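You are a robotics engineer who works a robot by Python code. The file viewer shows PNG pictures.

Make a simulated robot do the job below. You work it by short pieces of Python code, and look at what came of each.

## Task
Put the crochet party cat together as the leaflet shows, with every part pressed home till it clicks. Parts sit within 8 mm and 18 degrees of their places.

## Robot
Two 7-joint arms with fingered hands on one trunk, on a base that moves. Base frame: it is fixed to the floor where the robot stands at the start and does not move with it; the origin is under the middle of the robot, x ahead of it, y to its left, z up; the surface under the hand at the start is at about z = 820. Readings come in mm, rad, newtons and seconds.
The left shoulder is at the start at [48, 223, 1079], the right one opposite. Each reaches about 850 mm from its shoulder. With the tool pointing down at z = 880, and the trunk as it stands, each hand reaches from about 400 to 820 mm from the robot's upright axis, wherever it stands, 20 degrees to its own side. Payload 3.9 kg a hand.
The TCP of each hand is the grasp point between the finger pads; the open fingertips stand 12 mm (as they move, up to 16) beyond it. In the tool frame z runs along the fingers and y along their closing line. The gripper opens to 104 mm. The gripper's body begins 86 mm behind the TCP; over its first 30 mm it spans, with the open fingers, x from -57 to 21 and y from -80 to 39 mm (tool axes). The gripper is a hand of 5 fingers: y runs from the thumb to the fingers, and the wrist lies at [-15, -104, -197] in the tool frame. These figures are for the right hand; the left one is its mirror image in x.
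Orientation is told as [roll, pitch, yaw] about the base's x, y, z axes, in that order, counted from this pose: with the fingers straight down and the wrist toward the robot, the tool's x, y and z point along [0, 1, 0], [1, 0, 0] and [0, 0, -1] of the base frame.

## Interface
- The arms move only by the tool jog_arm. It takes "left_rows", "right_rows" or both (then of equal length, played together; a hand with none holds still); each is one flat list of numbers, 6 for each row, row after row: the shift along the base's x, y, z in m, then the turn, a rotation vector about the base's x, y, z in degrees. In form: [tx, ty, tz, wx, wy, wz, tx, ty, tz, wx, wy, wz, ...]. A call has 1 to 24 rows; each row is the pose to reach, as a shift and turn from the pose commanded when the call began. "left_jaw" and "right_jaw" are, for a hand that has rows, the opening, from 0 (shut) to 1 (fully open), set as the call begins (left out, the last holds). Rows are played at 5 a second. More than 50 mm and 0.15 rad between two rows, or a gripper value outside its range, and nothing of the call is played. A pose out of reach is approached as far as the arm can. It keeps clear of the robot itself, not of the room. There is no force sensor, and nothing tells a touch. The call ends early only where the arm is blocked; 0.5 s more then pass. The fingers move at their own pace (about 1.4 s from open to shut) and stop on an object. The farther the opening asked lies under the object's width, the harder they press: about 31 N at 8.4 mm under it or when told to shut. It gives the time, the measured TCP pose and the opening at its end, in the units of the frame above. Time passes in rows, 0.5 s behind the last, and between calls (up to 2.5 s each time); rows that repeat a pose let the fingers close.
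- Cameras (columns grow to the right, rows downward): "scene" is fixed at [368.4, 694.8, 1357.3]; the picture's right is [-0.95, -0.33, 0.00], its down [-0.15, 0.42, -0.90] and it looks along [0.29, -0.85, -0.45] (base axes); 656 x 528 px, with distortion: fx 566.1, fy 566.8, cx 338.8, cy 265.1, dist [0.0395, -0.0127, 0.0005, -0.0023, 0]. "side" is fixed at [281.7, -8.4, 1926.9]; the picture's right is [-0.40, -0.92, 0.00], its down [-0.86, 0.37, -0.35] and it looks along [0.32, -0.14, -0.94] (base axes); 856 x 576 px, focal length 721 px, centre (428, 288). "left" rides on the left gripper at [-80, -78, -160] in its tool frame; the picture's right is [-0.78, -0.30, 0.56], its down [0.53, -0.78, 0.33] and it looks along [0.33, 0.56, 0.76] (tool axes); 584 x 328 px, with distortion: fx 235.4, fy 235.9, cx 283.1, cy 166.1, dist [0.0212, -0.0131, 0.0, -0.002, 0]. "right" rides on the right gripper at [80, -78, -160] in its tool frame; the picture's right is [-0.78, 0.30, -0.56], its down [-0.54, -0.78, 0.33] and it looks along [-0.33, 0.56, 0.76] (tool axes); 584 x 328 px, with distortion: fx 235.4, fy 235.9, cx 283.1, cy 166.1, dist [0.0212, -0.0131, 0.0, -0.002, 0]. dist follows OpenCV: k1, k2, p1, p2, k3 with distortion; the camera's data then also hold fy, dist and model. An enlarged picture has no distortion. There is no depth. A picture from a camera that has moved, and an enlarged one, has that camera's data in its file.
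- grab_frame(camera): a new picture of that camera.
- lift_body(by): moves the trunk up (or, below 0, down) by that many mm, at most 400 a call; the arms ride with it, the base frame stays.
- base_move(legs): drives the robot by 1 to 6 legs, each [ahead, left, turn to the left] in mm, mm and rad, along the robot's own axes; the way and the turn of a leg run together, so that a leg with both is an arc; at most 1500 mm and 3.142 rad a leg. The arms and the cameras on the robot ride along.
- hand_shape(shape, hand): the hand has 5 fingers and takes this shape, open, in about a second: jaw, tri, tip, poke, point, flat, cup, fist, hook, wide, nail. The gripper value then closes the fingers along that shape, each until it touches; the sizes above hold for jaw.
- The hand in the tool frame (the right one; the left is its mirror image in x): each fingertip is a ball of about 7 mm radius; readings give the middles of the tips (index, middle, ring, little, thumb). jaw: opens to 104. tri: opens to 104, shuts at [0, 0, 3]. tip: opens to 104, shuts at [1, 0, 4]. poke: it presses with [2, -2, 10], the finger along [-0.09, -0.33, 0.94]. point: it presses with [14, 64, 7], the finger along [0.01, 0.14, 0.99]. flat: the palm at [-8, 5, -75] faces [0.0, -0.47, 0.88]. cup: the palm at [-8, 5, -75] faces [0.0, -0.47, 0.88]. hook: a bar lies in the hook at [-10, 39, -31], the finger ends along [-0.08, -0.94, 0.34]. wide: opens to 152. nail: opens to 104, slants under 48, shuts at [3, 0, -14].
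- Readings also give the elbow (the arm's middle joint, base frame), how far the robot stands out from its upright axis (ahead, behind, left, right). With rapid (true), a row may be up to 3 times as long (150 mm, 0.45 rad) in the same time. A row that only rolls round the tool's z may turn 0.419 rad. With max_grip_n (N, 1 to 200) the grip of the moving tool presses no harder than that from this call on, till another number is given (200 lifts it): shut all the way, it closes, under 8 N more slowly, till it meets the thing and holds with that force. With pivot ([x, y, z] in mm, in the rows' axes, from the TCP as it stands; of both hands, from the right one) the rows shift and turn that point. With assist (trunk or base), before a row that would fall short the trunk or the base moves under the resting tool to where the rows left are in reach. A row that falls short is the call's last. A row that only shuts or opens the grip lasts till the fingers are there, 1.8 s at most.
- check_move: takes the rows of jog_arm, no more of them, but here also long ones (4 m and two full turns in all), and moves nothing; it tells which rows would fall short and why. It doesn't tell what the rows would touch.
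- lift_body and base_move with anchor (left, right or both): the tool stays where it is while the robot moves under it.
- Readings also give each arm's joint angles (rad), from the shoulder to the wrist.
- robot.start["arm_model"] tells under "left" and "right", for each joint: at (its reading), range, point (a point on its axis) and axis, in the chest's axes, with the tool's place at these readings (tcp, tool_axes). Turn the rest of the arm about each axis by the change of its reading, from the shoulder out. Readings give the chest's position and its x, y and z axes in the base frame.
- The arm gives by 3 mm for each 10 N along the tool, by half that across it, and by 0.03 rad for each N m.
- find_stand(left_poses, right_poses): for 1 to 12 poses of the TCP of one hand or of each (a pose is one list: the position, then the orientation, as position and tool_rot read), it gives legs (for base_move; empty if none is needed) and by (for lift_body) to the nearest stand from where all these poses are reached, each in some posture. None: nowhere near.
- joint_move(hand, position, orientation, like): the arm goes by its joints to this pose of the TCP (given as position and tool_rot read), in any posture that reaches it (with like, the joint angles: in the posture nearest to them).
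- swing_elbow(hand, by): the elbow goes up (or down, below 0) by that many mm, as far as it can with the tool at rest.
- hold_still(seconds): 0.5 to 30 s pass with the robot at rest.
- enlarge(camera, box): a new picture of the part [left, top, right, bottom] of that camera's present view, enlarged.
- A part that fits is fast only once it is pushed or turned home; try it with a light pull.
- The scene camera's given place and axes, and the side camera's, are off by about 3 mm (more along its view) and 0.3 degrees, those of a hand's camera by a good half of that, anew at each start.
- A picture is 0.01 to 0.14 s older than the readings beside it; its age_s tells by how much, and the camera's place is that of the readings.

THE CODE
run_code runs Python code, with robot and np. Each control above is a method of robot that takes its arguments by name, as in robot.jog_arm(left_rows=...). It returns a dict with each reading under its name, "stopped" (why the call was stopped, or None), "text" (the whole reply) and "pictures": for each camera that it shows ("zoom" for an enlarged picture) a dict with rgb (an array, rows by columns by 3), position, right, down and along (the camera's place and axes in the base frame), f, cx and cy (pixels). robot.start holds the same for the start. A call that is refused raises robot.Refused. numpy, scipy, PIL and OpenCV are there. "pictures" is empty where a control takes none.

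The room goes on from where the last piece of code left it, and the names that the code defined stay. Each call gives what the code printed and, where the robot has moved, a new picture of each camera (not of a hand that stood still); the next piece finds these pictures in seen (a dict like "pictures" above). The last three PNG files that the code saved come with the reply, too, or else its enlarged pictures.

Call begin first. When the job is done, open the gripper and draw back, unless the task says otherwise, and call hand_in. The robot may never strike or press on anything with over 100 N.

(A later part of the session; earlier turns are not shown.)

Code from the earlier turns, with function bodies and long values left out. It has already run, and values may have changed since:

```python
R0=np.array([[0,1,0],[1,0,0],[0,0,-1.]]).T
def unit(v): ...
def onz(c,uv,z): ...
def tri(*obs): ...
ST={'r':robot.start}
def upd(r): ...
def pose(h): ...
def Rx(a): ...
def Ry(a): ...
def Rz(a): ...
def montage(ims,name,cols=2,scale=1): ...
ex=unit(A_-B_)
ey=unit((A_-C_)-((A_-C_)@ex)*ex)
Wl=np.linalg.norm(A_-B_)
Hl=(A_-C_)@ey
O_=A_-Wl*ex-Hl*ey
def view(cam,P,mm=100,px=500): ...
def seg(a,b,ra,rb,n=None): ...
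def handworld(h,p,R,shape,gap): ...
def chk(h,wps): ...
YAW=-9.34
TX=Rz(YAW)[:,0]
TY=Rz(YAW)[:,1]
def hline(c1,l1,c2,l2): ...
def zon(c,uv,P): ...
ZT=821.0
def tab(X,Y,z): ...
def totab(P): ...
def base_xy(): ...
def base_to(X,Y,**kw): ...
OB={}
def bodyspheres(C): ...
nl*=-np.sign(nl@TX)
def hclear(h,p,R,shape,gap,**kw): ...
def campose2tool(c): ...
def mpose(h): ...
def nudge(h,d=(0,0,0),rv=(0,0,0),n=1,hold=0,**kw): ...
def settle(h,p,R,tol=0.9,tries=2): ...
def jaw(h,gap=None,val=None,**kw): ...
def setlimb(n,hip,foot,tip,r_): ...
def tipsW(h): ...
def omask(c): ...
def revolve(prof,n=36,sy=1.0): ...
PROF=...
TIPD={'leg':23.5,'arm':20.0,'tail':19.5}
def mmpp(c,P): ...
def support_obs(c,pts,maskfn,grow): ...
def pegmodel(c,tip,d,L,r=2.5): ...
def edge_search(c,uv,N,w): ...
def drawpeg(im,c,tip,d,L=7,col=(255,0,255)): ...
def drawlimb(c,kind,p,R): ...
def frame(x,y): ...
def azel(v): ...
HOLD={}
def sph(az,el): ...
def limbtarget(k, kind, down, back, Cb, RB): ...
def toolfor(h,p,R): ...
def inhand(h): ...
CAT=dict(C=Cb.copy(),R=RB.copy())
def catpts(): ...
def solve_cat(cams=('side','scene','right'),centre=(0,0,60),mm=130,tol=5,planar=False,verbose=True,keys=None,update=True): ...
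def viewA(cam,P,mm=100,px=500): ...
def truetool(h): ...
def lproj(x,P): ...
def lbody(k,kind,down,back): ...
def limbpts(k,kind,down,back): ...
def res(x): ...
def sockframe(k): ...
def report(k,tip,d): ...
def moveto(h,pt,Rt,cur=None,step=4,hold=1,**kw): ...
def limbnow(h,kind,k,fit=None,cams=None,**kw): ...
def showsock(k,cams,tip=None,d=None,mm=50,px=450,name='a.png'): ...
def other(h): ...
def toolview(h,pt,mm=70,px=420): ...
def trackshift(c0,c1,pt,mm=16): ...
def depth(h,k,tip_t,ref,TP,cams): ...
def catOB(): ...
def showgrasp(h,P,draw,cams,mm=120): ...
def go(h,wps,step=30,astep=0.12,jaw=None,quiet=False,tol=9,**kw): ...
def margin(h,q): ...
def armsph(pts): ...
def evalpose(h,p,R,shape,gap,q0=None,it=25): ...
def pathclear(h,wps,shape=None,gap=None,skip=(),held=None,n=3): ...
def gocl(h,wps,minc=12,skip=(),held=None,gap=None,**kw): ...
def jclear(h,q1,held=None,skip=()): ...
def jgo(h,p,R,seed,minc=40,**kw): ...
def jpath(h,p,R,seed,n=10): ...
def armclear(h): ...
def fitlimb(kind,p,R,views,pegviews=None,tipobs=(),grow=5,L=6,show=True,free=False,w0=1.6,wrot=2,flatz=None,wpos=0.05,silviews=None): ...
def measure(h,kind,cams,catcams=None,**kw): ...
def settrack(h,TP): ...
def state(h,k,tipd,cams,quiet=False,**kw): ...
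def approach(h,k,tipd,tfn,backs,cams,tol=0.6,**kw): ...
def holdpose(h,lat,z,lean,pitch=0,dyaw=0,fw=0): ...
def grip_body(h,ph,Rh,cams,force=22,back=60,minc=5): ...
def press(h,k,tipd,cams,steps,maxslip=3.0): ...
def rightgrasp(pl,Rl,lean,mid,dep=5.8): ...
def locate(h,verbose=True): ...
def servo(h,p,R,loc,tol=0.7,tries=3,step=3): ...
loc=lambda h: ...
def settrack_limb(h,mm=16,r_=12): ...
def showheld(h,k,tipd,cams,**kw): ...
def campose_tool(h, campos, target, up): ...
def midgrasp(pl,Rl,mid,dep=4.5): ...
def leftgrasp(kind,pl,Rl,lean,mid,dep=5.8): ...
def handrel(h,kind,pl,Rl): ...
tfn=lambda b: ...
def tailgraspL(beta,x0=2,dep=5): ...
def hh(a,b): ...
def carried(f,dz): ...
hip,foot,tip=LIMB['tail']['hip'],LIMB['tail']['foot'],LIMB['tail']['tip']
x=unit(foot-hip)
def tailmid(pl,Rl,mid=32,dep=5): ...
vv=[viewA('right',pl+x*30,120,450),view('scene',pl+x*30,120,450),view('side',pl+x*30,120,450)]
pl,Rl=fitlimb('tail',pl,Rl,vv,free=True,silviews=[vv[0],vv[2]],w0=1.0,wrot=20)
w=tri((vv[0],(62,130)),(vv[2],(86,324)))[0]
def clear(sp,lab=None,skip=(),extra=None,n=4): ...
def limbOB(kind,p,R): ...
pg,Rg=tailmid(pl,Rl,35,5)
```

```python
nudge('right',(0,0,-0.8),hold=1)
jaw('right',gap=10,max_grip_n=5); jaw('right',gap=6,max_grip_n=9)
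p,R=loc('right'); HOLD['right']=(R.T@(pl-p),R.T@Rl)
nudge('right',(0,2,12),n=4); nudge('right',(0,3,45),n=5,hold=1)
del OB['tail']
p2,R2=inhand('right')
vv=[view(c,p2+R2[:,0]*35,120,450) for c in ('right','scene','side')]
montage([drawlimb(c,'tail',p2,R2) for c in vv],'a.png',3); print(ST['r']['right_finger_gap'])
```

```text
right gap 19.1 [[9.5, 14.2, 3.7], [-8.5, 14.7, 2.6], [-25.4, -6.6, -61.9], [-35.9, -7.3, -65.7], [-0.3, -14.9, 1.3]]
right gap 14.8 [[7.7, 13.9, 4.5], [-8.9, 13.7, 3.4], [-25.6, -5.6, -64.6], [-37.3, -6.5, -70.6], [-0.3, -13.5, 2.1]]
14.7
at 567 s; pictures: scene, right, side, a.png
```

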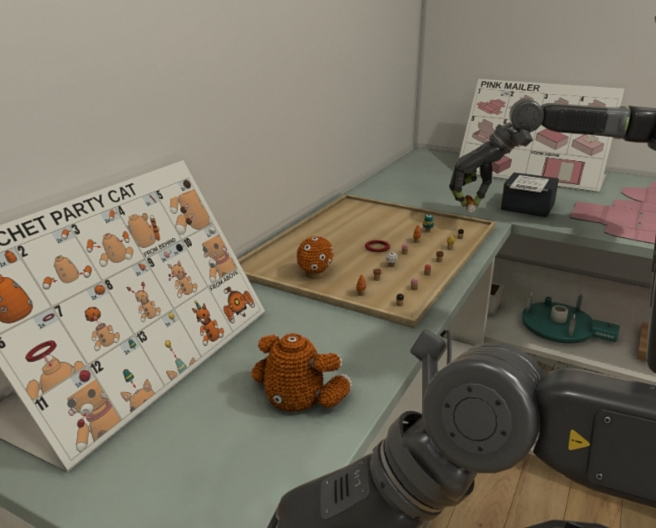

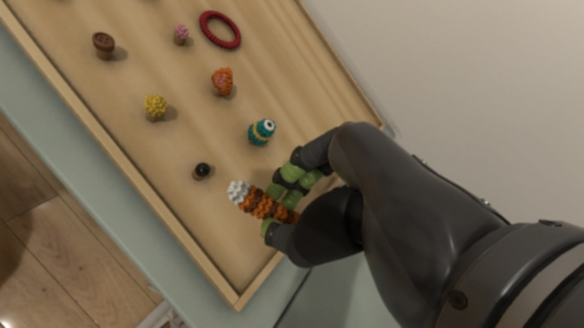

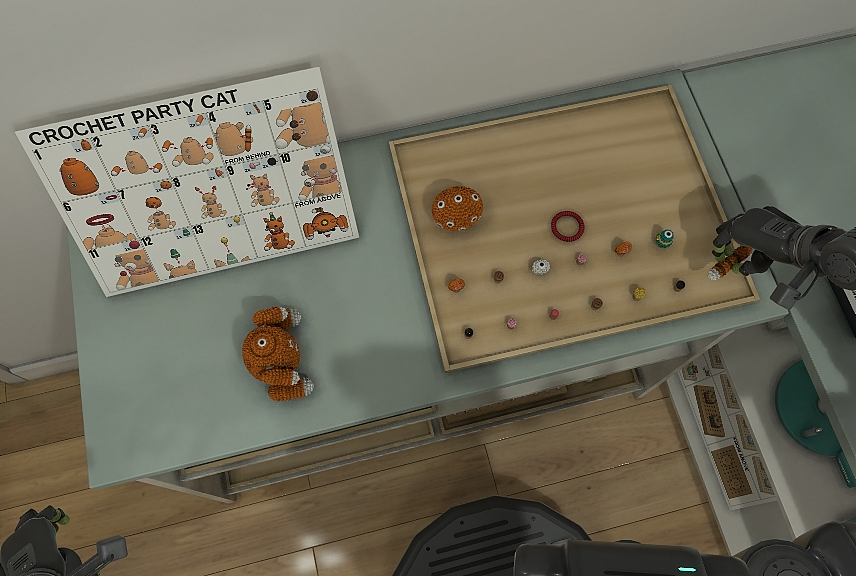

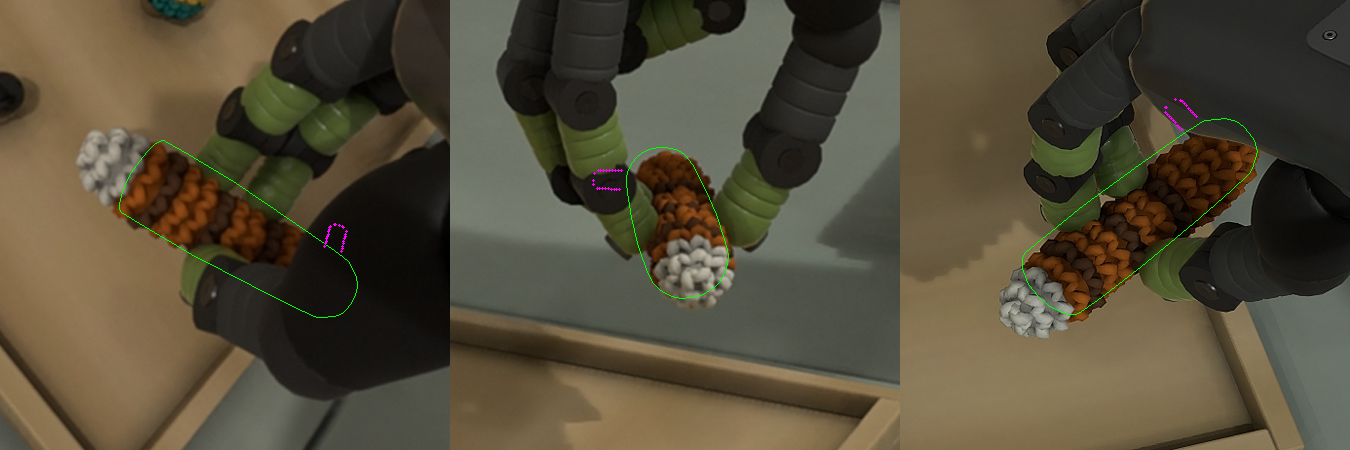

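```python
p,R=pose('right'); go('right',[(np.r_[p[:2],975],R),(tab(570,-330,975),Rz(YAW+15)@R0)],step=25)
base_to(100,130)
for yaw in (-50,-35,-20,-5,10,40,55,70,85):
    q,e,m,pts=evalpose('right',tab(620,10,836),Rz(YAW+yaw)@R0,'tri',50)
    print(yaw,q,round(e,2),round(m,2))
print(armclear('left'),totab(pose('right')[0]))
```

```text
right at [ 510.2 -415.7  975.9] err [-1.31 -2.43 -0.9 ] [ 0.34  0.03 -0.18] gap 13.2 q [ 1.74  1.16 -1.32  2.13  1.32 -1.33  0.74]
base (array([106.4 , 125.74]), -0.162)
-50 [ 1.9   0.36 -1.99  1.75  1.2  -1.61  2.3 ] 0.0 0.4
-35 [ 1.78  0.48 -1.84  1.85  1.   -1.61  2.04] 0.0 0.4
-20 [ 1.6   0.59 -1.63  1.92  0.82 -1.58  1.72] 0.0 0.42
-5 [ 1.5   0.67 -1.51  1.96  0.77 -1.46  1.42] 0.0 0.55
10 [ 1.45  0.74 -1.45  1.97  0.82 -1.29  1.12] 0.0 0.54
40 [ 1.39  0.82 -1.35  1.87  1.14 -1.02  0.4 ] 0.0 0.64
55 [ 1.38  0.81 -1.31  1.78  1.38 -0.99 -0.02] 0.0 0.73
70 [ 1.36  0.77 -1.26  1.67  1.59 -1.06 -0.42] 0.0 0.85
85 [ 1.35  0.71 -1.22  1.54  1.74 -1.2  -0.77] 0.0 0.81
(134.9, 'scenecam', '') [ 572.72 -109.2   975.8 ]
at 572 s; pictures: scene, right, left, side
```

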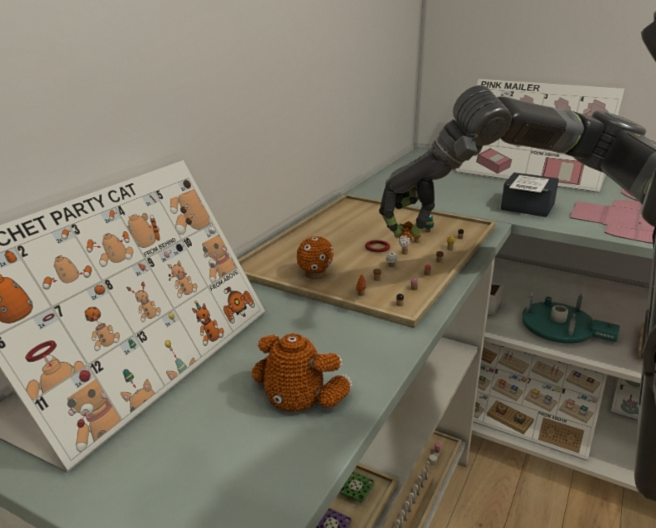

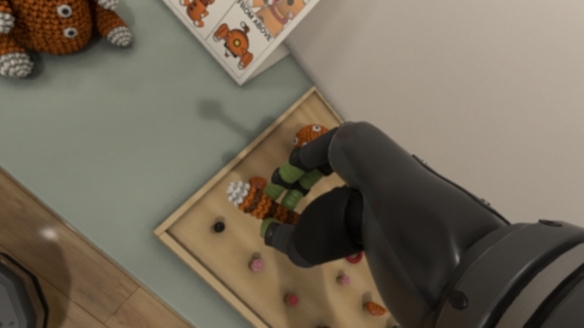

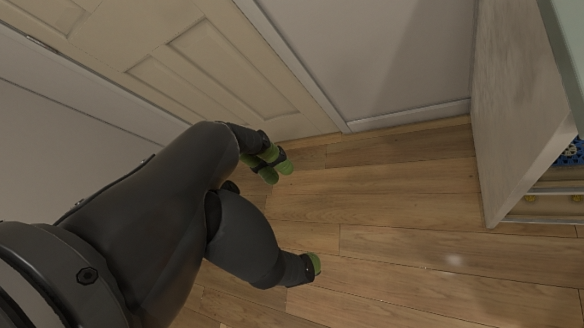

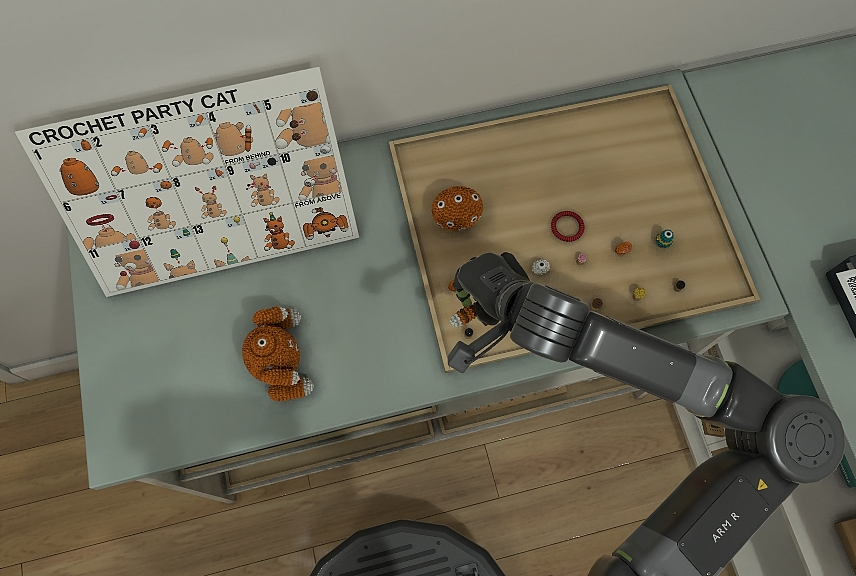

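```python
Rs=Rz(YAW-20)@R0; ps=tab(630,25,837)
gocl('right',[(tab(620,10,940),Rs),(ps+[0,0,25],Rs)],step=25)
p,R=mpose('right'); p2,R2=inhand('right')
vv=[view(c,p2+R2[:,0]*35,120,450) for c in ('right','scene','side')]
p3,R3=fitlimb('tail',p2,R2,vv,pegviews=[],wrot=10)
print(R.T@(p3-p),R.T@R3)
```

```text
clear [(30.0, 'table', 'mtip', 11), (66.4, 'rim', 'mtip', 11), (69.7, 'tray', 'mtip', 11)]
right at [626.4 -78.  861.5] err [-0.69  0.42  0.5 ] [-0.11 -0.07  0.05] gap 13.2 q [ 1.6   0.54 -1.54  1.89  0.85 -1.66  1.67]
limb [ 608.26 -108.14  854.28] axis [61.8 -0. ] peg [-28.2  -0.4] tip [ 624.12 -116.64  854.15]
[-34.53  -0.48   7.53] [[ 1.    0.02 -0.  ]
 [-0.02  1.   -0.  ]
 [-0.    0.    1.  ]]
at 575 s; pictures: scene, right, side, fit.png
```

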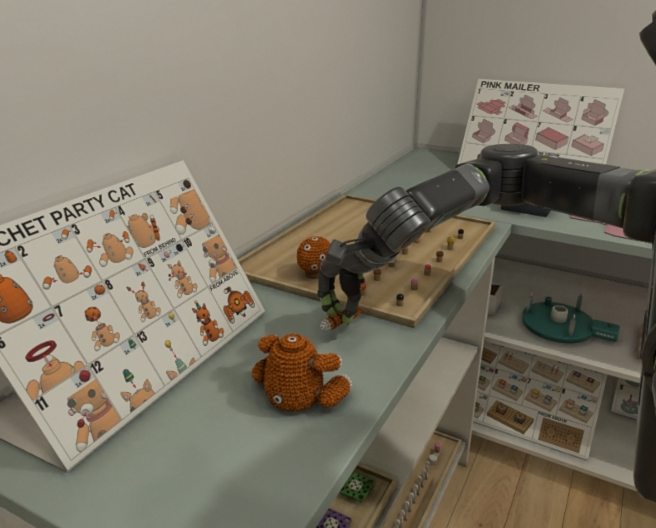

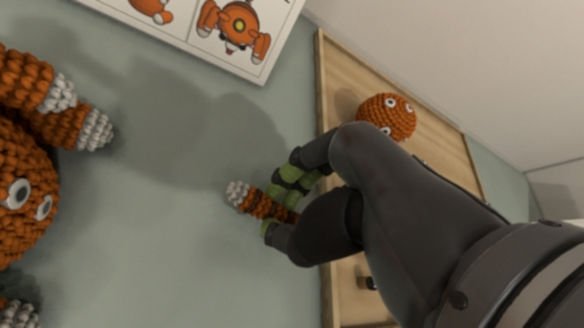

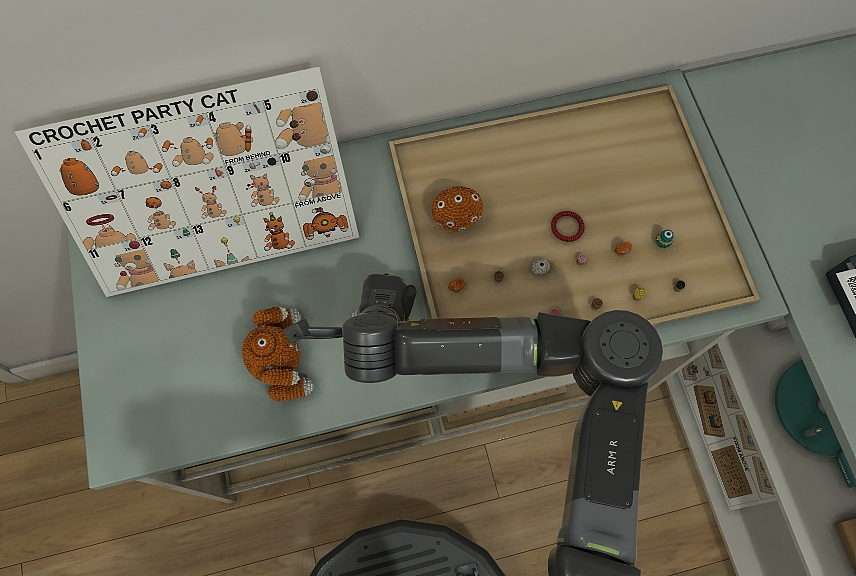

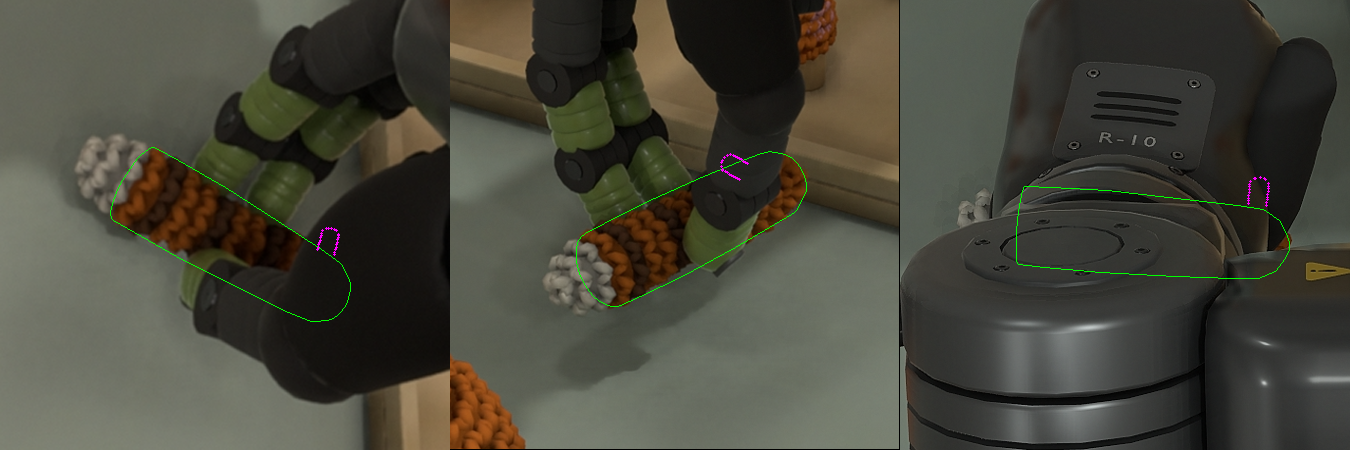

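```python
HOLD['right']=(R.T@(p3-p),R.T@R3)
nudge('right',(0,0,-(p3[2]-830.6)),n=8,hold=2)
p2,R2=inhand('right'); print(p2)
jaw('right',gap=24); jaw('right',gap=40)
nudge('right',(0,0,40),n=5,hold=1)
OB['tail']=limbOB('tail',p2,R2)
def tailend(pl,Rl,mid=34.8,dep=5.5,lean=0):
    l=np.radians(lean); zt=np.cos(l)*Rl[:,2]+np.sin(l)*Rl[:,1]; yt=Rl[:,0]; R=np.c_[np.cross(yt,zt),yt,zt]
    return pl+Rl[:,0]*mid-zt*dep,R
pg,Rg=tailend(p2,R2)
gocl('right',[(pg+[0,0,70],None),(pg+[0,0,70],Rg)],step=20)
jaw('right',val=1.0)
locate('right')
vv=[viewA(c,p2+R2[:,0]*35,120,450) for c in ('right','scene','side')]
pl,Rl=fitlimb('tail',p2,R2,vv,wrot=3)
```

```text
[ 608.47 -107.77  831.86]
right gap 22.8 [[8.4, 19.0, 3.9], [-8.9, 19.4, 4.5], [-25.5, -7.2, -57.4], [-37.3, -7.5, -62.4], [-0.2, -20.4, 3.7]]
right gap 37.8 [[9.1, 26.7, 4.3], [-9.0, 27.6, 3.8], [-25.2, -6.8, -55.5], [-35.6, -7.6, -62.3], [-0.4, -28.2, 2.1]]
clear [(46.3, 'tail', 'ttip', 0), (61.6, 'table', 'mtip', 0), (77.3, 'rim', 'mtip', 0)]
right at [624.5 -75.6 906. ] err [ 0.47 -1.53  1.34] [ 0.    0.06 -0.32] gap 37.8 q [ 1.59  0.74 -1.36  1.63  1.75 -1.11 -0.39]
right gap 95.4 [[9.4, 57.7, 3.0], [-9.0, 59.0, 3.8], [-25.2, -6.8, -55.5], [-35.6, -7.6, -62.3], [1.0, -58.8, 1.3]]
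no landmarks
limb [ 609.12 -109.48  828.  ] axis [61.6  0.6] peg [-28.4   1.4] tip [ 624.95 -118.03  828.44]
at 591 s; pictures: scene, right, side, fit.png
```

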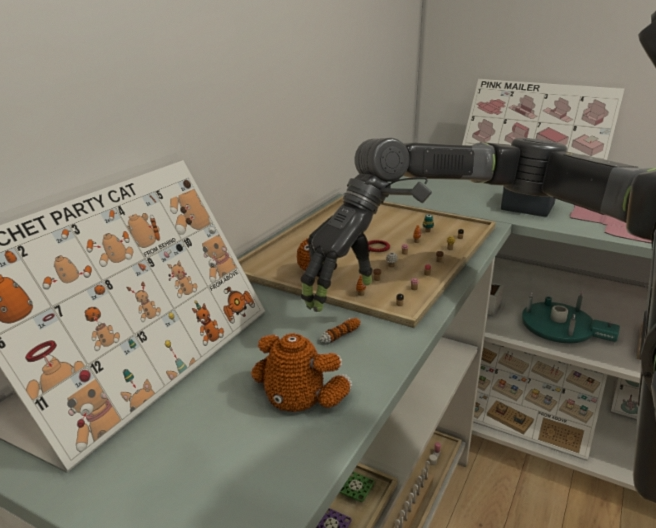

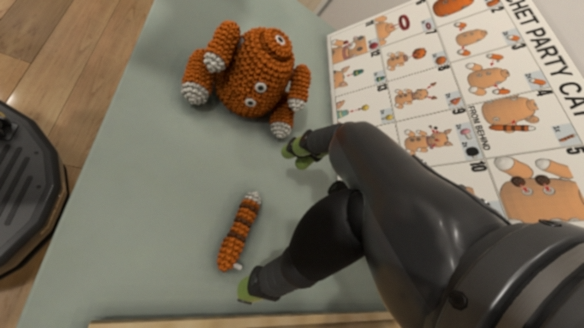

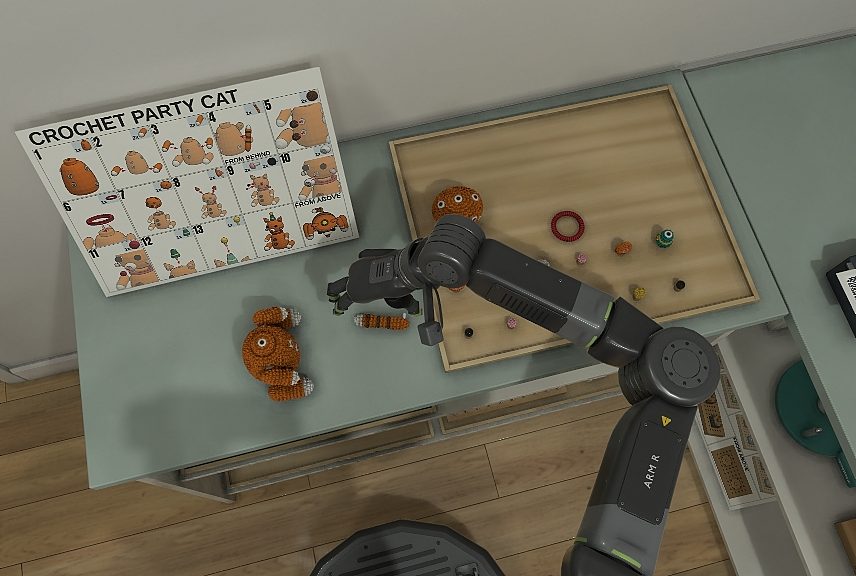

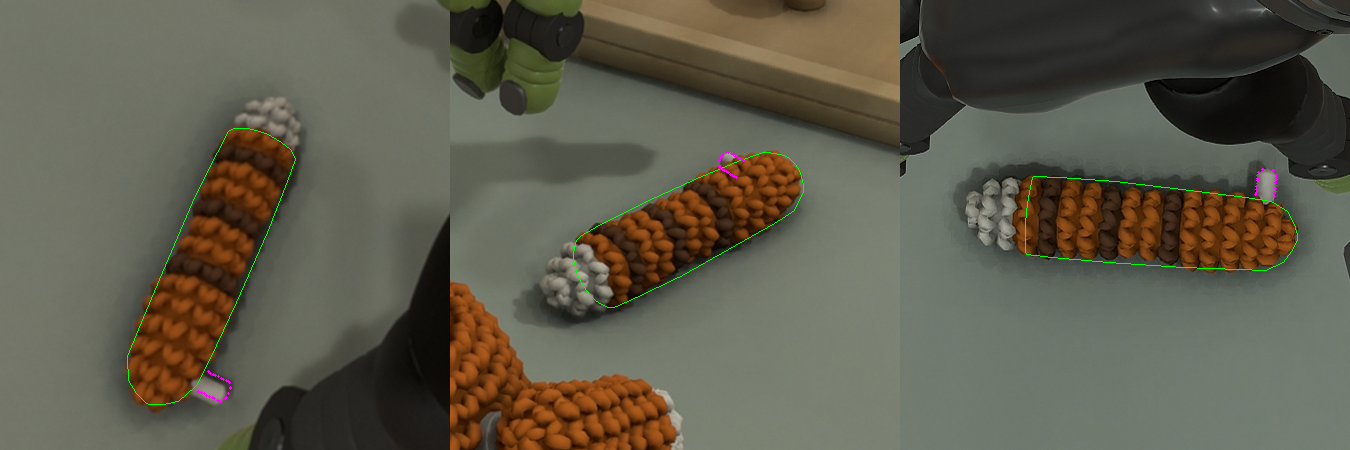

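```python
solve_cat(('side','scene','right'),planar=True)
vv=[viewA(c,p2+R2[:,0]*35,120,450) for c in ('right','scene','side')]
pl,Rl=fitlimb('tail',pl,Rl,vv,wrot=3,w0=1.0)
OB['tail']=limbOB('tail',pl,Rl)
def locc(h): solve_cat(('side','scene',h),planar=True,verbose=False); return truetool(h)
Rl0=frame(Rl[:,0]*[1,1,0],np.cross([0,0,-1.],Rl[:,0]))
pg,Rg=tailend(pl,Rl0); print(pg,hclear('right',pg,Rg,'tri',103,n=4))
servo('right',pg+[0,0,22],Rg,locc,step=8,tol=1)
servo('right',pg+[0,0,3],Rg,locc,step=4)
showgrasp('right',pl+Rl[:,0]*35,lambda c:drawlimb(c,'tail',pl,Rl),('right','scene','side'),mm=150)
```

```text
cat [637.02  98.07 821.04] yaw -100.3 tilt [ 0. -0.] moved [-0.   -0.02  0.01] sd [0.05 0.06 0.06] obs {'side': ['neck', 'btnU'], 'scene': ['neck', 'tail'], 'right': ['neck', 'btnU', 'btnL']} rms 0.03
limb [ 609.15 -109.24  828.49] axis [61.3 -0.3] peg [-28.7  -3.9] tip [ 624.9  -117.87  827.28]
[625.87 -78.72 833.99] [(2.0, 'table', 'mtip'), (6.6, 'tail', 'ttip'), (17.5, 'rim', 'ttip'), (19.4, 'tray', 'ttip')]
servo right err(tool) [-0.27  0.04 -0.67]
servo right err(tool) [0.15 0.39 0.28]
at 612 s; pictures: scene, right, side, fit.png, a.png
```

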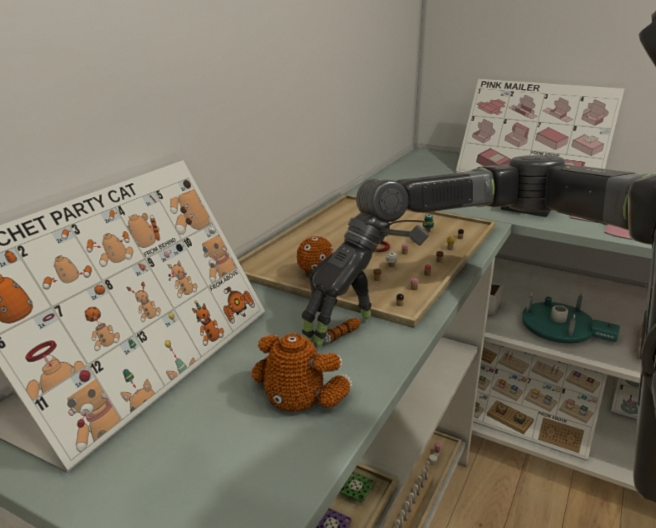

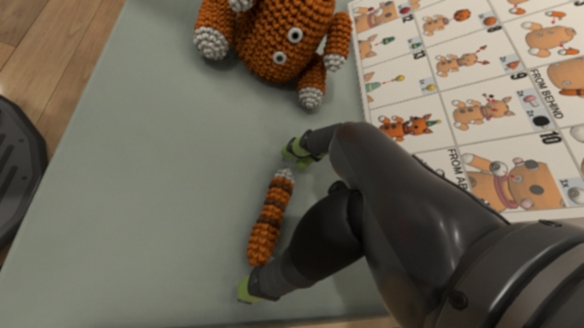

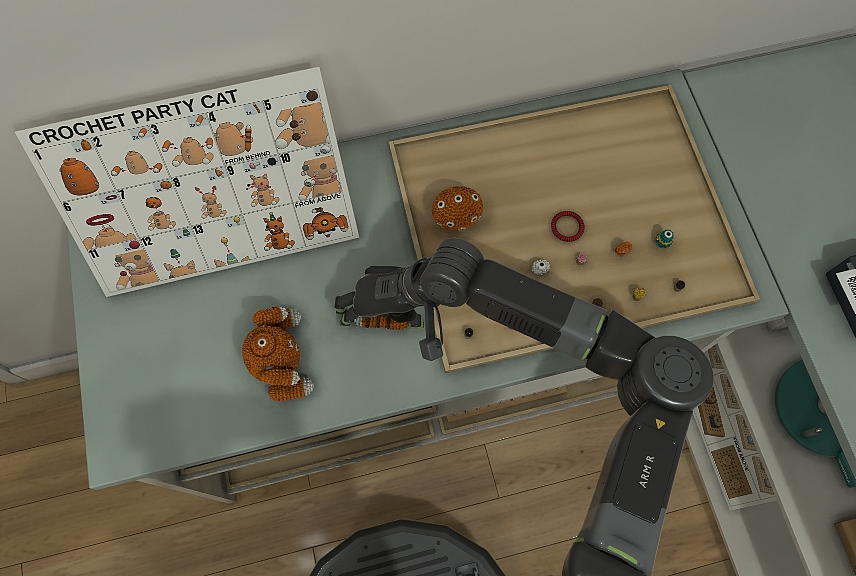

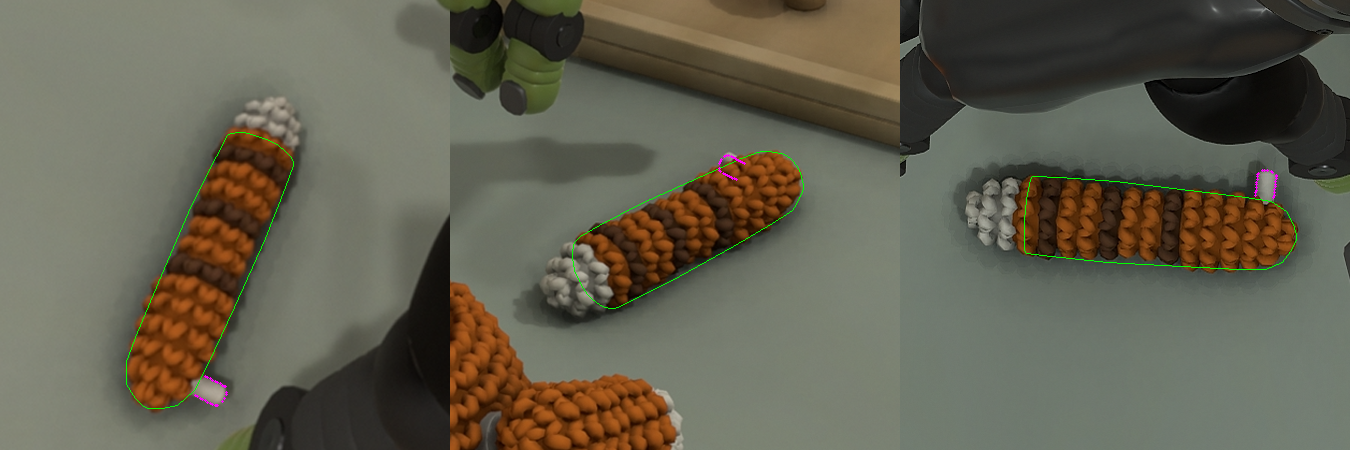

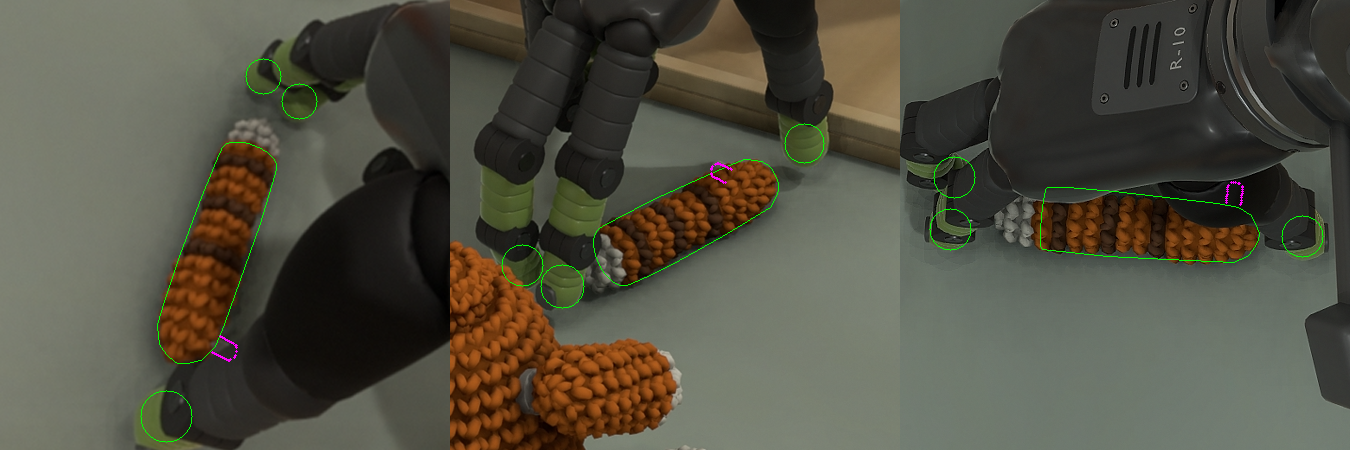

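```python
servo('right',pg+[0,0,-0.3],Rg,locc,step=2,tol=0.6)
jaw('right',gap=80,max_grip_n=5)
p,R=locc('right'); HOLD['right']=(R.T@(pl-p),R.T@Rl); print(HOLD['right'])
showgrasp('right',pl+Rl[:,0]*35,lambda c:drawlimb(c,'tail',pl,Rl),('right','scene','side'),mm=150)
```

```text
servo right err(tool) [-0.12 -0.28 -0.06]
right gap 85.1 [[9.0, 49.7, 3.7], [-9.0, 49.7, 3.4], [-24.8, -6.8, -59.7], [-36.2, -7.9, -65.2], [-0.9, -47.3, 4.1]]
(array([ -0.23, -34.84,   5.2 ]), array([[ 0.  , -1.  ,  0.06],
       [ 1.  ,  0.  , -0.01],
       [ 0.01,  0.06,  1.  ]]))
at 624 s; pictures: scene, right, side, a.png
```

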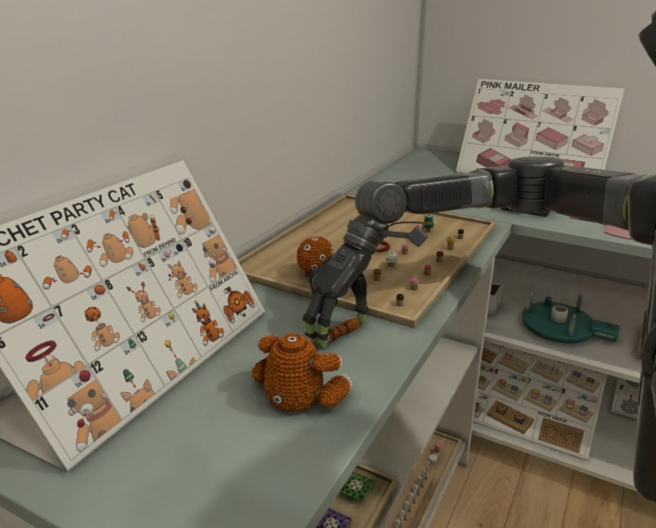

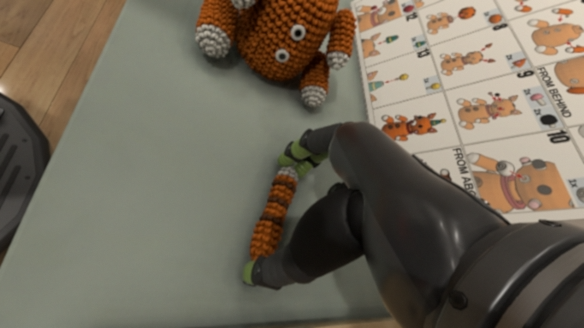

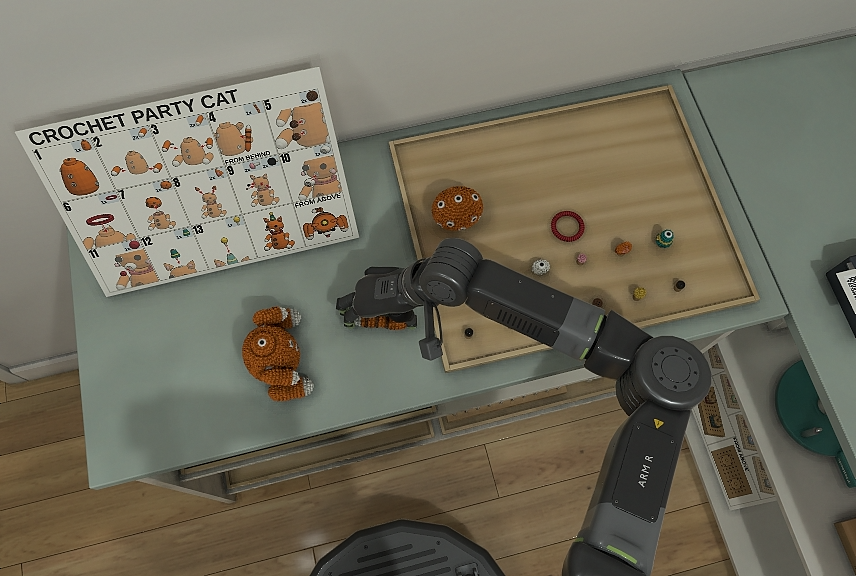

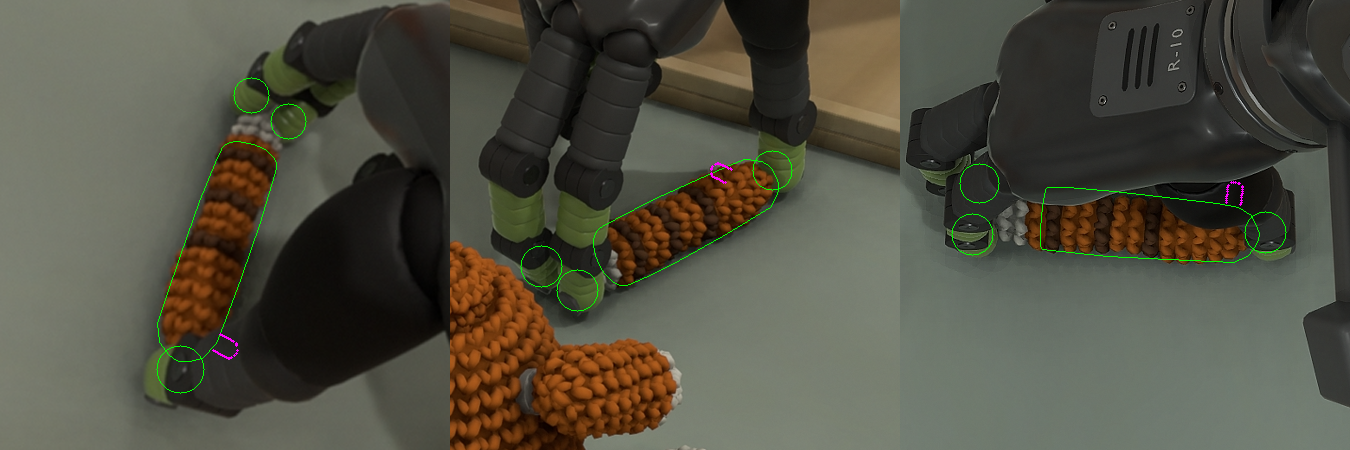

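```python
jaw('right',gap=72,max_grip_n=6.5)
nudge('right',(0,0,15),n=5,hold=3)
print(ST['r']['right_finger_gap'],ST['r']['right_fingertips'])
del OB['tail']
t,Q=HOLD['right']; HOLD['right']=(t+np.array([0,3,0]),Q)
p,R=locc('right'); p2,R2=p+R@HOLD['right'][0],R@Q
vv=[viewA(c,p2+R2[:,0]*35,120,450) for c in ('right','scene','side')]
p3,R3=fitlimb('tail',p2,R2,vv,pegviews=[],wrot=10)
print(R.T@(p3-p),R.T@R3)
```

```text
right gap 85.5 [[9.6, 48.4, 3.9], [-9.2, 48.3, 3.6], [-25.0, -6.3, -63.7], [-35.9, -7.0, -69.6], [-0.9, -47.3, 4.1]]
85.5 [[9.6, 48.4, 3.9], [-9.2, 48.3, 3.6], [-24.8, -5.2, -66.0], [-37.1, -5.1, -70.6], [-0.9, -47.3, 4.1]]
limb [ 609.36 -103.79  844.25] axis [60.3 -1.5] peg [-29.8  -4.6] tip [ 624.93 -112.71  842.79]
[  0.92 -31.12   3.51] [[-0.02 -1.    0.08]
 [ 1.   -0.02 -0.03]
 [ 0.03  0.08  1.  ]]
at 626 s; pictures: scene, right, side, fit.png
```

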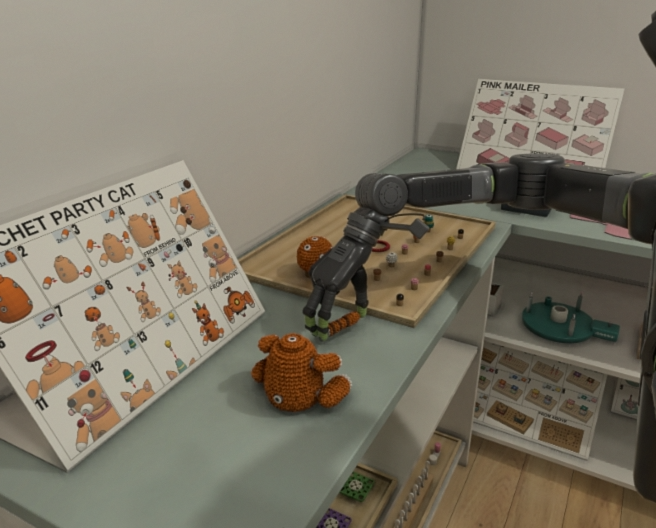

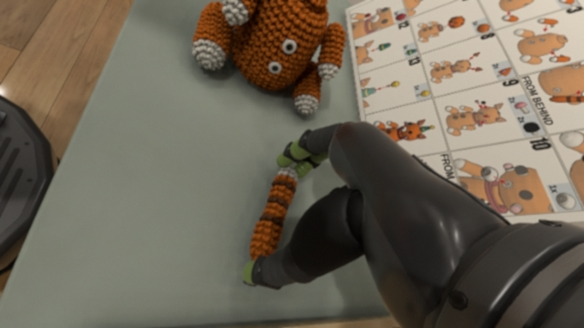

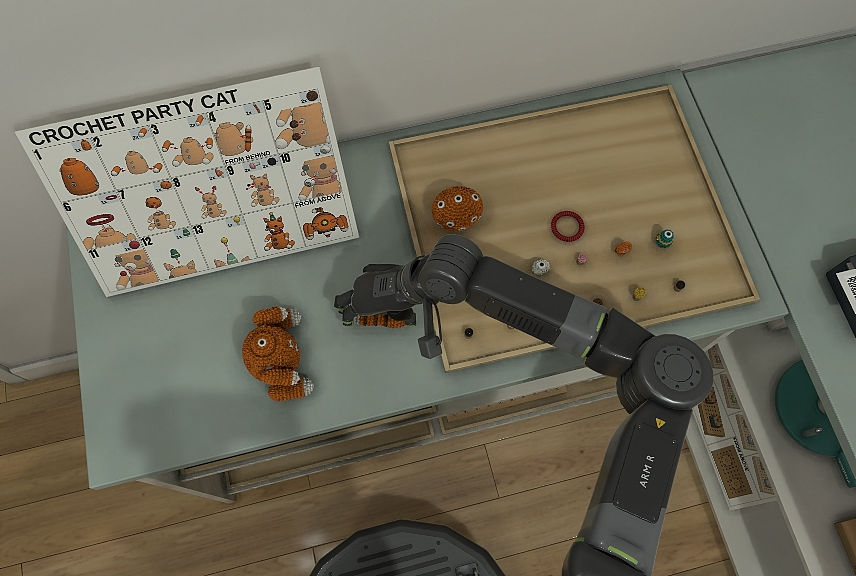

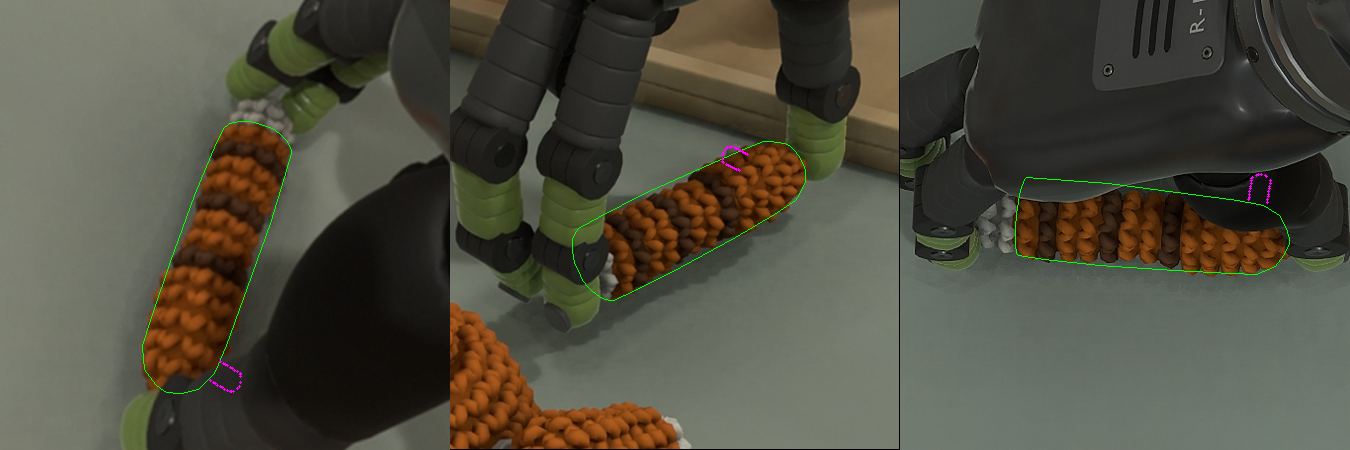

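```python
HOLD['right']=(R.T@(p3-p),R.T@R3)
t,Q=HOLD['right']
for beta in (35,40,45,50,55):
  for x0 in (1,3,5):
    pL,RL=tailgraspL(beta,x0,5)
    a=handworld('right',-Q.T@t,Q.T,'tri',83)[0]
    print(beta,x0,[round(hh(a,handworld('left',pL,RL,'tip',g)[0]),1) for g in (14,34,40)],end=' | ')
  print()
def tailtarget(back,tilt=18):
    s,Qs=sockframe('tail'); xl=CAT['R']@np.array([0,-np.sin(np.radians(tilt)),np.cos(np.radians(tilt))])
    n=Qs[:,0]; return s+n*(back+TIPD['tail']),frame(xl,-n)
pt,Rt=tailtarget(-8.5)
for beta in (30,35,40,45,50):
    pL,RL=tailgraspL(beta,3,5); ph,Rh=pt+Rt@pL,Rt@RL
    q,e,m,pts=evalpose('left',ph,Rh,'tip',16)
    print(beta,q,round(e,2),round(m,2),hclear('left',ph,Rh,'tip',36,n=2),clear(armsph(pts),n=1))
```

```text
35 1 [np.float64(6.6), np.float64(6.8), np.float64(6.4)] | 35 3 [np.float64(8.5), np.float64(8.8), np.float64(8.4)] | 35 5 [np.float64(10.5), np.float64(10.8), np.float64(10.4)] | 
40 1 [np.float64(6.7), np.float64(6.9), np.float64(6.6)] | 40 3 [np.float64(8.7), np.float64(8.9), np.float64(8.5)] | 40 5 [np.float64(10.6), np.float64(10.9), np.float64(10.5)] | 
45 1 [np.float64(6.8), np.float64(7.1), np.float64(6.7)] | 45 3 [np.float64(8.8), np.float64(9.1), np.float64(8.7)] | 45 5 [np.float64(10.8), np.float64(11.0), np.float64(10.7)] | 
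50 1 [np.float64(6.9), np.float64(7.2), np.float64(6.8)] | 50 3 [np.float64(8.9), np.float64(9.2), np.float64(8.8)] | 50 5 [np.float64(10.9), np.float64(11.2), np.float64(10.8)] | 
55 1 [np.float64(7.0), np.float64(7.3), np.float64(6.9)] | 55 3 [np.float64(9.0), np.float64(9.3), np.float64(8.9)] | 55 5 [np.float64(10.2), np.float64(8.7), np.float64(8.2)] | 
30 [ 0.96  1.1  -1.26  1.91  1.2   0.02  0.94] 0.0 0.61 [(8.3, 'table', 'curl'), (9.9, 'body', 'itip')] [(35.3, 'table', '')]
35 [ 0.82  1.07 -1.05  1.96  0.86 -0.16  1.2 ] 0.0 0.55 [(9.9, 'body', 'itip'), (13.4, 'table', 'curl')] [(50.1, 'table', '')]
40 [ 0.82  1.06 -1.03  2.01  0.69 -0.28  1.32] 0.0 0.51 [(9.8, 'body', 'itip'), (14.7, 'table', 'ttip')] [(64.3, 'table', '')]
45 [ 0.87  1.06 -1.05  2.05  0.58 -0.39  1.4 ] 0.0 0.46 [(9.8, 'body', 'itip'), (14.8, 'table', 'ttip')] [(77.7, 'table', '')]
50 [ 0.92  1.06 -1.08  2.09  0.52 -0.51  1.44] 0.0 0.42 [(9.7, 'body', 'itip'), (14.9, 'table', 'ttip')] [(90.3, 'table', '')]
at 626 s; pictures: none, as the robot has not moved
```

```python
import itertools,time
BETA=42; pLl,RLl=tailgraspL(BETA,2,5)
qR0=np.array(ST['r']['right_joint angles']); qL0=np.array([0.85,1.06,-1.04,2.0,0.65,-0.3,1.35])
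res_=[]; t0=time.time()
for yaw,rx,ry in itertools.product((-30,0,30,60,90),(-30,0,30,60),(-60,-30,0,30)):
    Rr=Rz(YAW+yaw)@Ry(ry)@Rx(rx)@R0
    pr=tab(600,70,990)
    pl_,Rl_=pr+Rr@t,Rr@Q
    qr,er,mr,ptr=evalpose('right',pr,Rr,'tri',83,q0=qR0,it=20)
    if er>1 or mr<0.2: continue
    ql,el,ml,ptl=evalpose('left',pl_+Rl_@pLl,Rl_@RLl,'tip',36,q0=qL0,it=25)
    if el>1: continue
    d=hh(armsph(ptr),armsph(ptl))
    res_.append((round(min(mr,ml),2),yaw,rx,ry,round(mr,2),round(ml,2),round(d),qr.round(1),ql.round(1),clear(armsph(ptl),n=1)))
for r_ in sorted(res_,key=lambda r:-r[0])[:14]: print(r_)
print(time.time()-t0)
```

```text
(np.float64(0.59), 30, 0, 0, np.float64(0.59), np.float64(0.62), 188, array([ 1.8,  0.7, -1.4,  1.9,  1.3, -1.3,  0.8]), array([ 1.4,  0.5, -1.1,  1.6,  2. , -1.3,  2.4]), [(135.7, 'body', '')])
(np.float64(0.5), 30, 30, 0, np.float64(0.71), np.float64(0.5), 188, array([ 1.6,  0.8, -1.3,  1.8,  1.7, -1. ,  0.6]), array([ 1.9,  0.3, -1.6,  1.2,  2.4, -1.5,  2.5]), [(190.4, 'body', '')])
(np.float64(0.47), 60, -30, 30, np.float64(0.47), np.float64(0.53), 188, array([ 2. ,  0.3, -1.6,  1.7,  1.5, -1.5,  0. ]), array([ 1.3,  0.6, -1.5,  2. ,  2.2,  0.1,  2.3]), [(51.1, 'body', '')])
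(np.float64(0.45), 30, -30, 0, np.float64(0.45), np.float64(0.79), 188, array([ 2. ,  0.4, -1.6,  2. ,  1.1, -1.6,  0.9]), array([ 1.1,  0.5, -1. ,  1.6,  2.1, -0.9,  1.9]), [(68.6, 'body', '')])
(np.float64(0.44), 30, 30, -30, np.float64(0.45), np.float64(0.44), 188, array([ 1.4,  1. , -1.2,  2.1,  1.3, -0.5,  0.6]), array([ 2.3,  0.1, -2.1,  1.5,  2.4, -1.1,  2.5]), [(230.4, 'body', '')])
(np.float64(0.42), 30, 0, 30, np.float64(0.42), np.float64(0.6), 188, array([ 2. ,  0.4, -1.6,  1.4,  1.8, -1.6,  0.5]), array([ 1.2,  0.4, -1. ,  1.4,  2.3, -1.4,  2.4]), [(86.9, 'body', '')])
(np.float64(0.42), 60, 0, 30, np.float64(0.42), np.float64(0.42), 188, array([ 2. ,  0.3, -1.6,  1.4,  1.8, -1.6,  0. ]), array([ 1.6,  0.7, -1.6,  1.9,  2.4, -0.4,  2.6]), [(98.0, 'body', '')])
(np.float64(0.4), 30, -30, 30, np.float64(0.4), np.float64(0.7), 188, array([ 2.1,  0.2, -1.8,  1.5,  1.6, -1.6,  0.5]), array([ 0.9,  0.4, -0.7,  1.6,  2.2, -1. ,  2.1]), [(32.1, 'body', '')])
(np.float64(0.39), 0, -30, 0, np.float64(0.4), np.float64(0.39), 168, array([ 2.3,  0.2, -2. ,  1.7,  1.4, -1.6,  1.3]), array([ 1.3,  0.2, -1. ,  1. ,  2.3, -1.6,  1.4]), [(70.1, 'body', '')])
(np.float64(0.39), 60, -30, 0, np.float64(0.44), np.float64(0.39), 188, array([ 1.8,  0.6, -1.4,  2.1,  1.1, -1.3,  0.3]), array([ 0.6, -0. , -0.3,  2. ,  0.9, -1.3,  2.4]), [(72.8, 'table', '')])
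(np.float64(0.37), 0, -30, -60, np.float64(0.37), np.float64(0.85), 167, array([ 0.6, -0. , -0.9,  2. , -1.3, -1.5,  0.6]), array([ 1.5,  0.4, -1.2,  1.5,  1.9, -1.1,  1. ]), [(127.4, 'body', '')])
(np.float64(0.34), -30, 0, -30, np.float64(0.34), np.float64(0.37), 108, array([ 2.4,  0. , -2.1,  2. ,  1.2, -1.7,  2.4]), array([ 1.8,  0.1, -1.7,  0.9,  2.3, -1.6,  1. ]), [(167.6, 'body', '')])
(np.float64(0.33), 0, 0, 0, np.float64(0.46), np.float64(0.33), 184, array([ 2. ,  0.5, -1.5,  1.9,  1.2, -1.5,  1.4]), array([ 1.6,  0.2, -1.4,  1. ,  2.3, -1.7,  1.7]), [(136.9, 'body', '')])
(np.float64(0.32), 0, -30, -30, np.float64(0.32), np.float64(0.59), 156, array([ 2.4,  0. , -2.2,  2. ,  1.1, -1.7,  1.9]), array([ 1.4,  0.3, -1.1,  1.2,  2.1, -1.4,  1.2]), [(103.8, 'body', '')])
2.586993932723999
at 626 s; pictures: none, as the robot has not moved
```

```python
Rr=Rz(YAW+25)@Ry(-10)@Rx(-10)@R0; pr=tab(590,50,975)
pl_,Rl_=pr+Rr@t,Rr@Q
pLh,RLh=pl_+Rl_@pLl,Rl_@RLl
print(evalpose('right',pr,Rr,'tri',83,q0=qR0)[:3]); print(evalpose('left',pLh,RLh,'tip',36,q0=qL0)[:3], hclear('left',pLh,RLh,'tip',36))
pre=pLh-RLh[:,2]*60
print(evalpose('left',pre,RLh,'tip',36,q0=qL0)[:3], hclear('left',pre,RLh,'tip',36))
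p,R=pose('right')
gocl('right',[(p+[0,0,60],R),(pr,Rr)],step=15,astep=0.08)
print(ST['r']['right_finger_gap'],ST['r']['right_fingertips'], ST['r']['left_joint angles'])
upd(robot.hand_shape(shape='tip',hand='left')); jaw('left',gap=38)
wp=jpath('left',pre+[0,0,0],RLh,qL0,n=12)
print(pathclear('left',wp)); print(chk('left',wp)); print([totab(w[0]).round() for w in wp])
p2,R2=inhand('right'); ST['adj']={}
vv=[view(c,p2+R2[:,0]*35,120,450) for c in ('right','scene','side')]
montage([drawlimb(c,'tail',p2,R2) for c in vv],'a.png',3)
```

```text
(array([ 1.8 ,  0.7 , -1.45,  2.16,  0.95, -1.4 ,  1.03]), np.float64(0.0016084985175165427), np.float64(0.3508048346895256))
(array([ 1.34,  0.44, -1.1 ,  1.61,  1.85, -1.19,  2.17]), np.float64(0.0009918322990047235), np.float64(0.817137077590554)) [(36.1, 'body', 'palm'), (101.6, 'table', 'i'), (135.5, 'rim', 'itip'), (142.7, 'tray', 'itip')]
(array([ 1.36,  0.56, -1.1 ,  1.57,  1.96, -1.24,  2.04]), np.float64(0.0010199614648548122), np.float64(0.7645689495191463)) [(9.7, 'body', 'palm'), (103.4, 'table', 'i'), (166.9, 'leaflet', 'cam'), (179.9, 'rim', 'itip')]
clear [(35.8, 'table', 'mtip', 0), (38.6, 'rim', 'ttip', 0), (44.9, 'tray', 'ttip', 0)]
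right at [591.3 -47.7 977.4] err [-1.01  1.28 -2.4 ] [ 0.51  0.35 -0.33] gap 80.8 q [ 1.8   0.69 -1.44  2.17  0.95 -1.42  1.02]
80.8 [[9.5, 46.7, 5.1], [-9.2, 48.3, 3.6], [-25.5, -4.0, -65.7], [-37.1, -5.1, -70.6], [0.2, -48.9, 3.0]] [1.379, 2.119, -1.288, 2.089, 1.354, -0.949, 0.627]
left gap 38.8 [[-0.2, 25.6, 4.4], [9.1, -4.2, -47.0], [24.8, -6.6, -55.2], [36.5, -8.2, -61.9], [0.1, -27.1, 3.0]]
[(-10.8, 'body', 'itip', 30), (34.2, 'other', 'ttip', 35), (59.8, 'table', 'itip', 14)]
every row is in reach
[array([440., 671., 912.]), array([479., 632., 906.]), array([515., 589., 902.]), array([545., 541., 901.]), array([571., 490., 902.]), array([591., 436., 905.]), array([606., 380., 910.]), array([614., 323., 917.]), array([616., 266., 927.]), array([612., 209., 939.]), array([602., 154., 952.]), array([585., 100., 968.])]
at 633 s; pictures: scene, right, left, side, a.png
```

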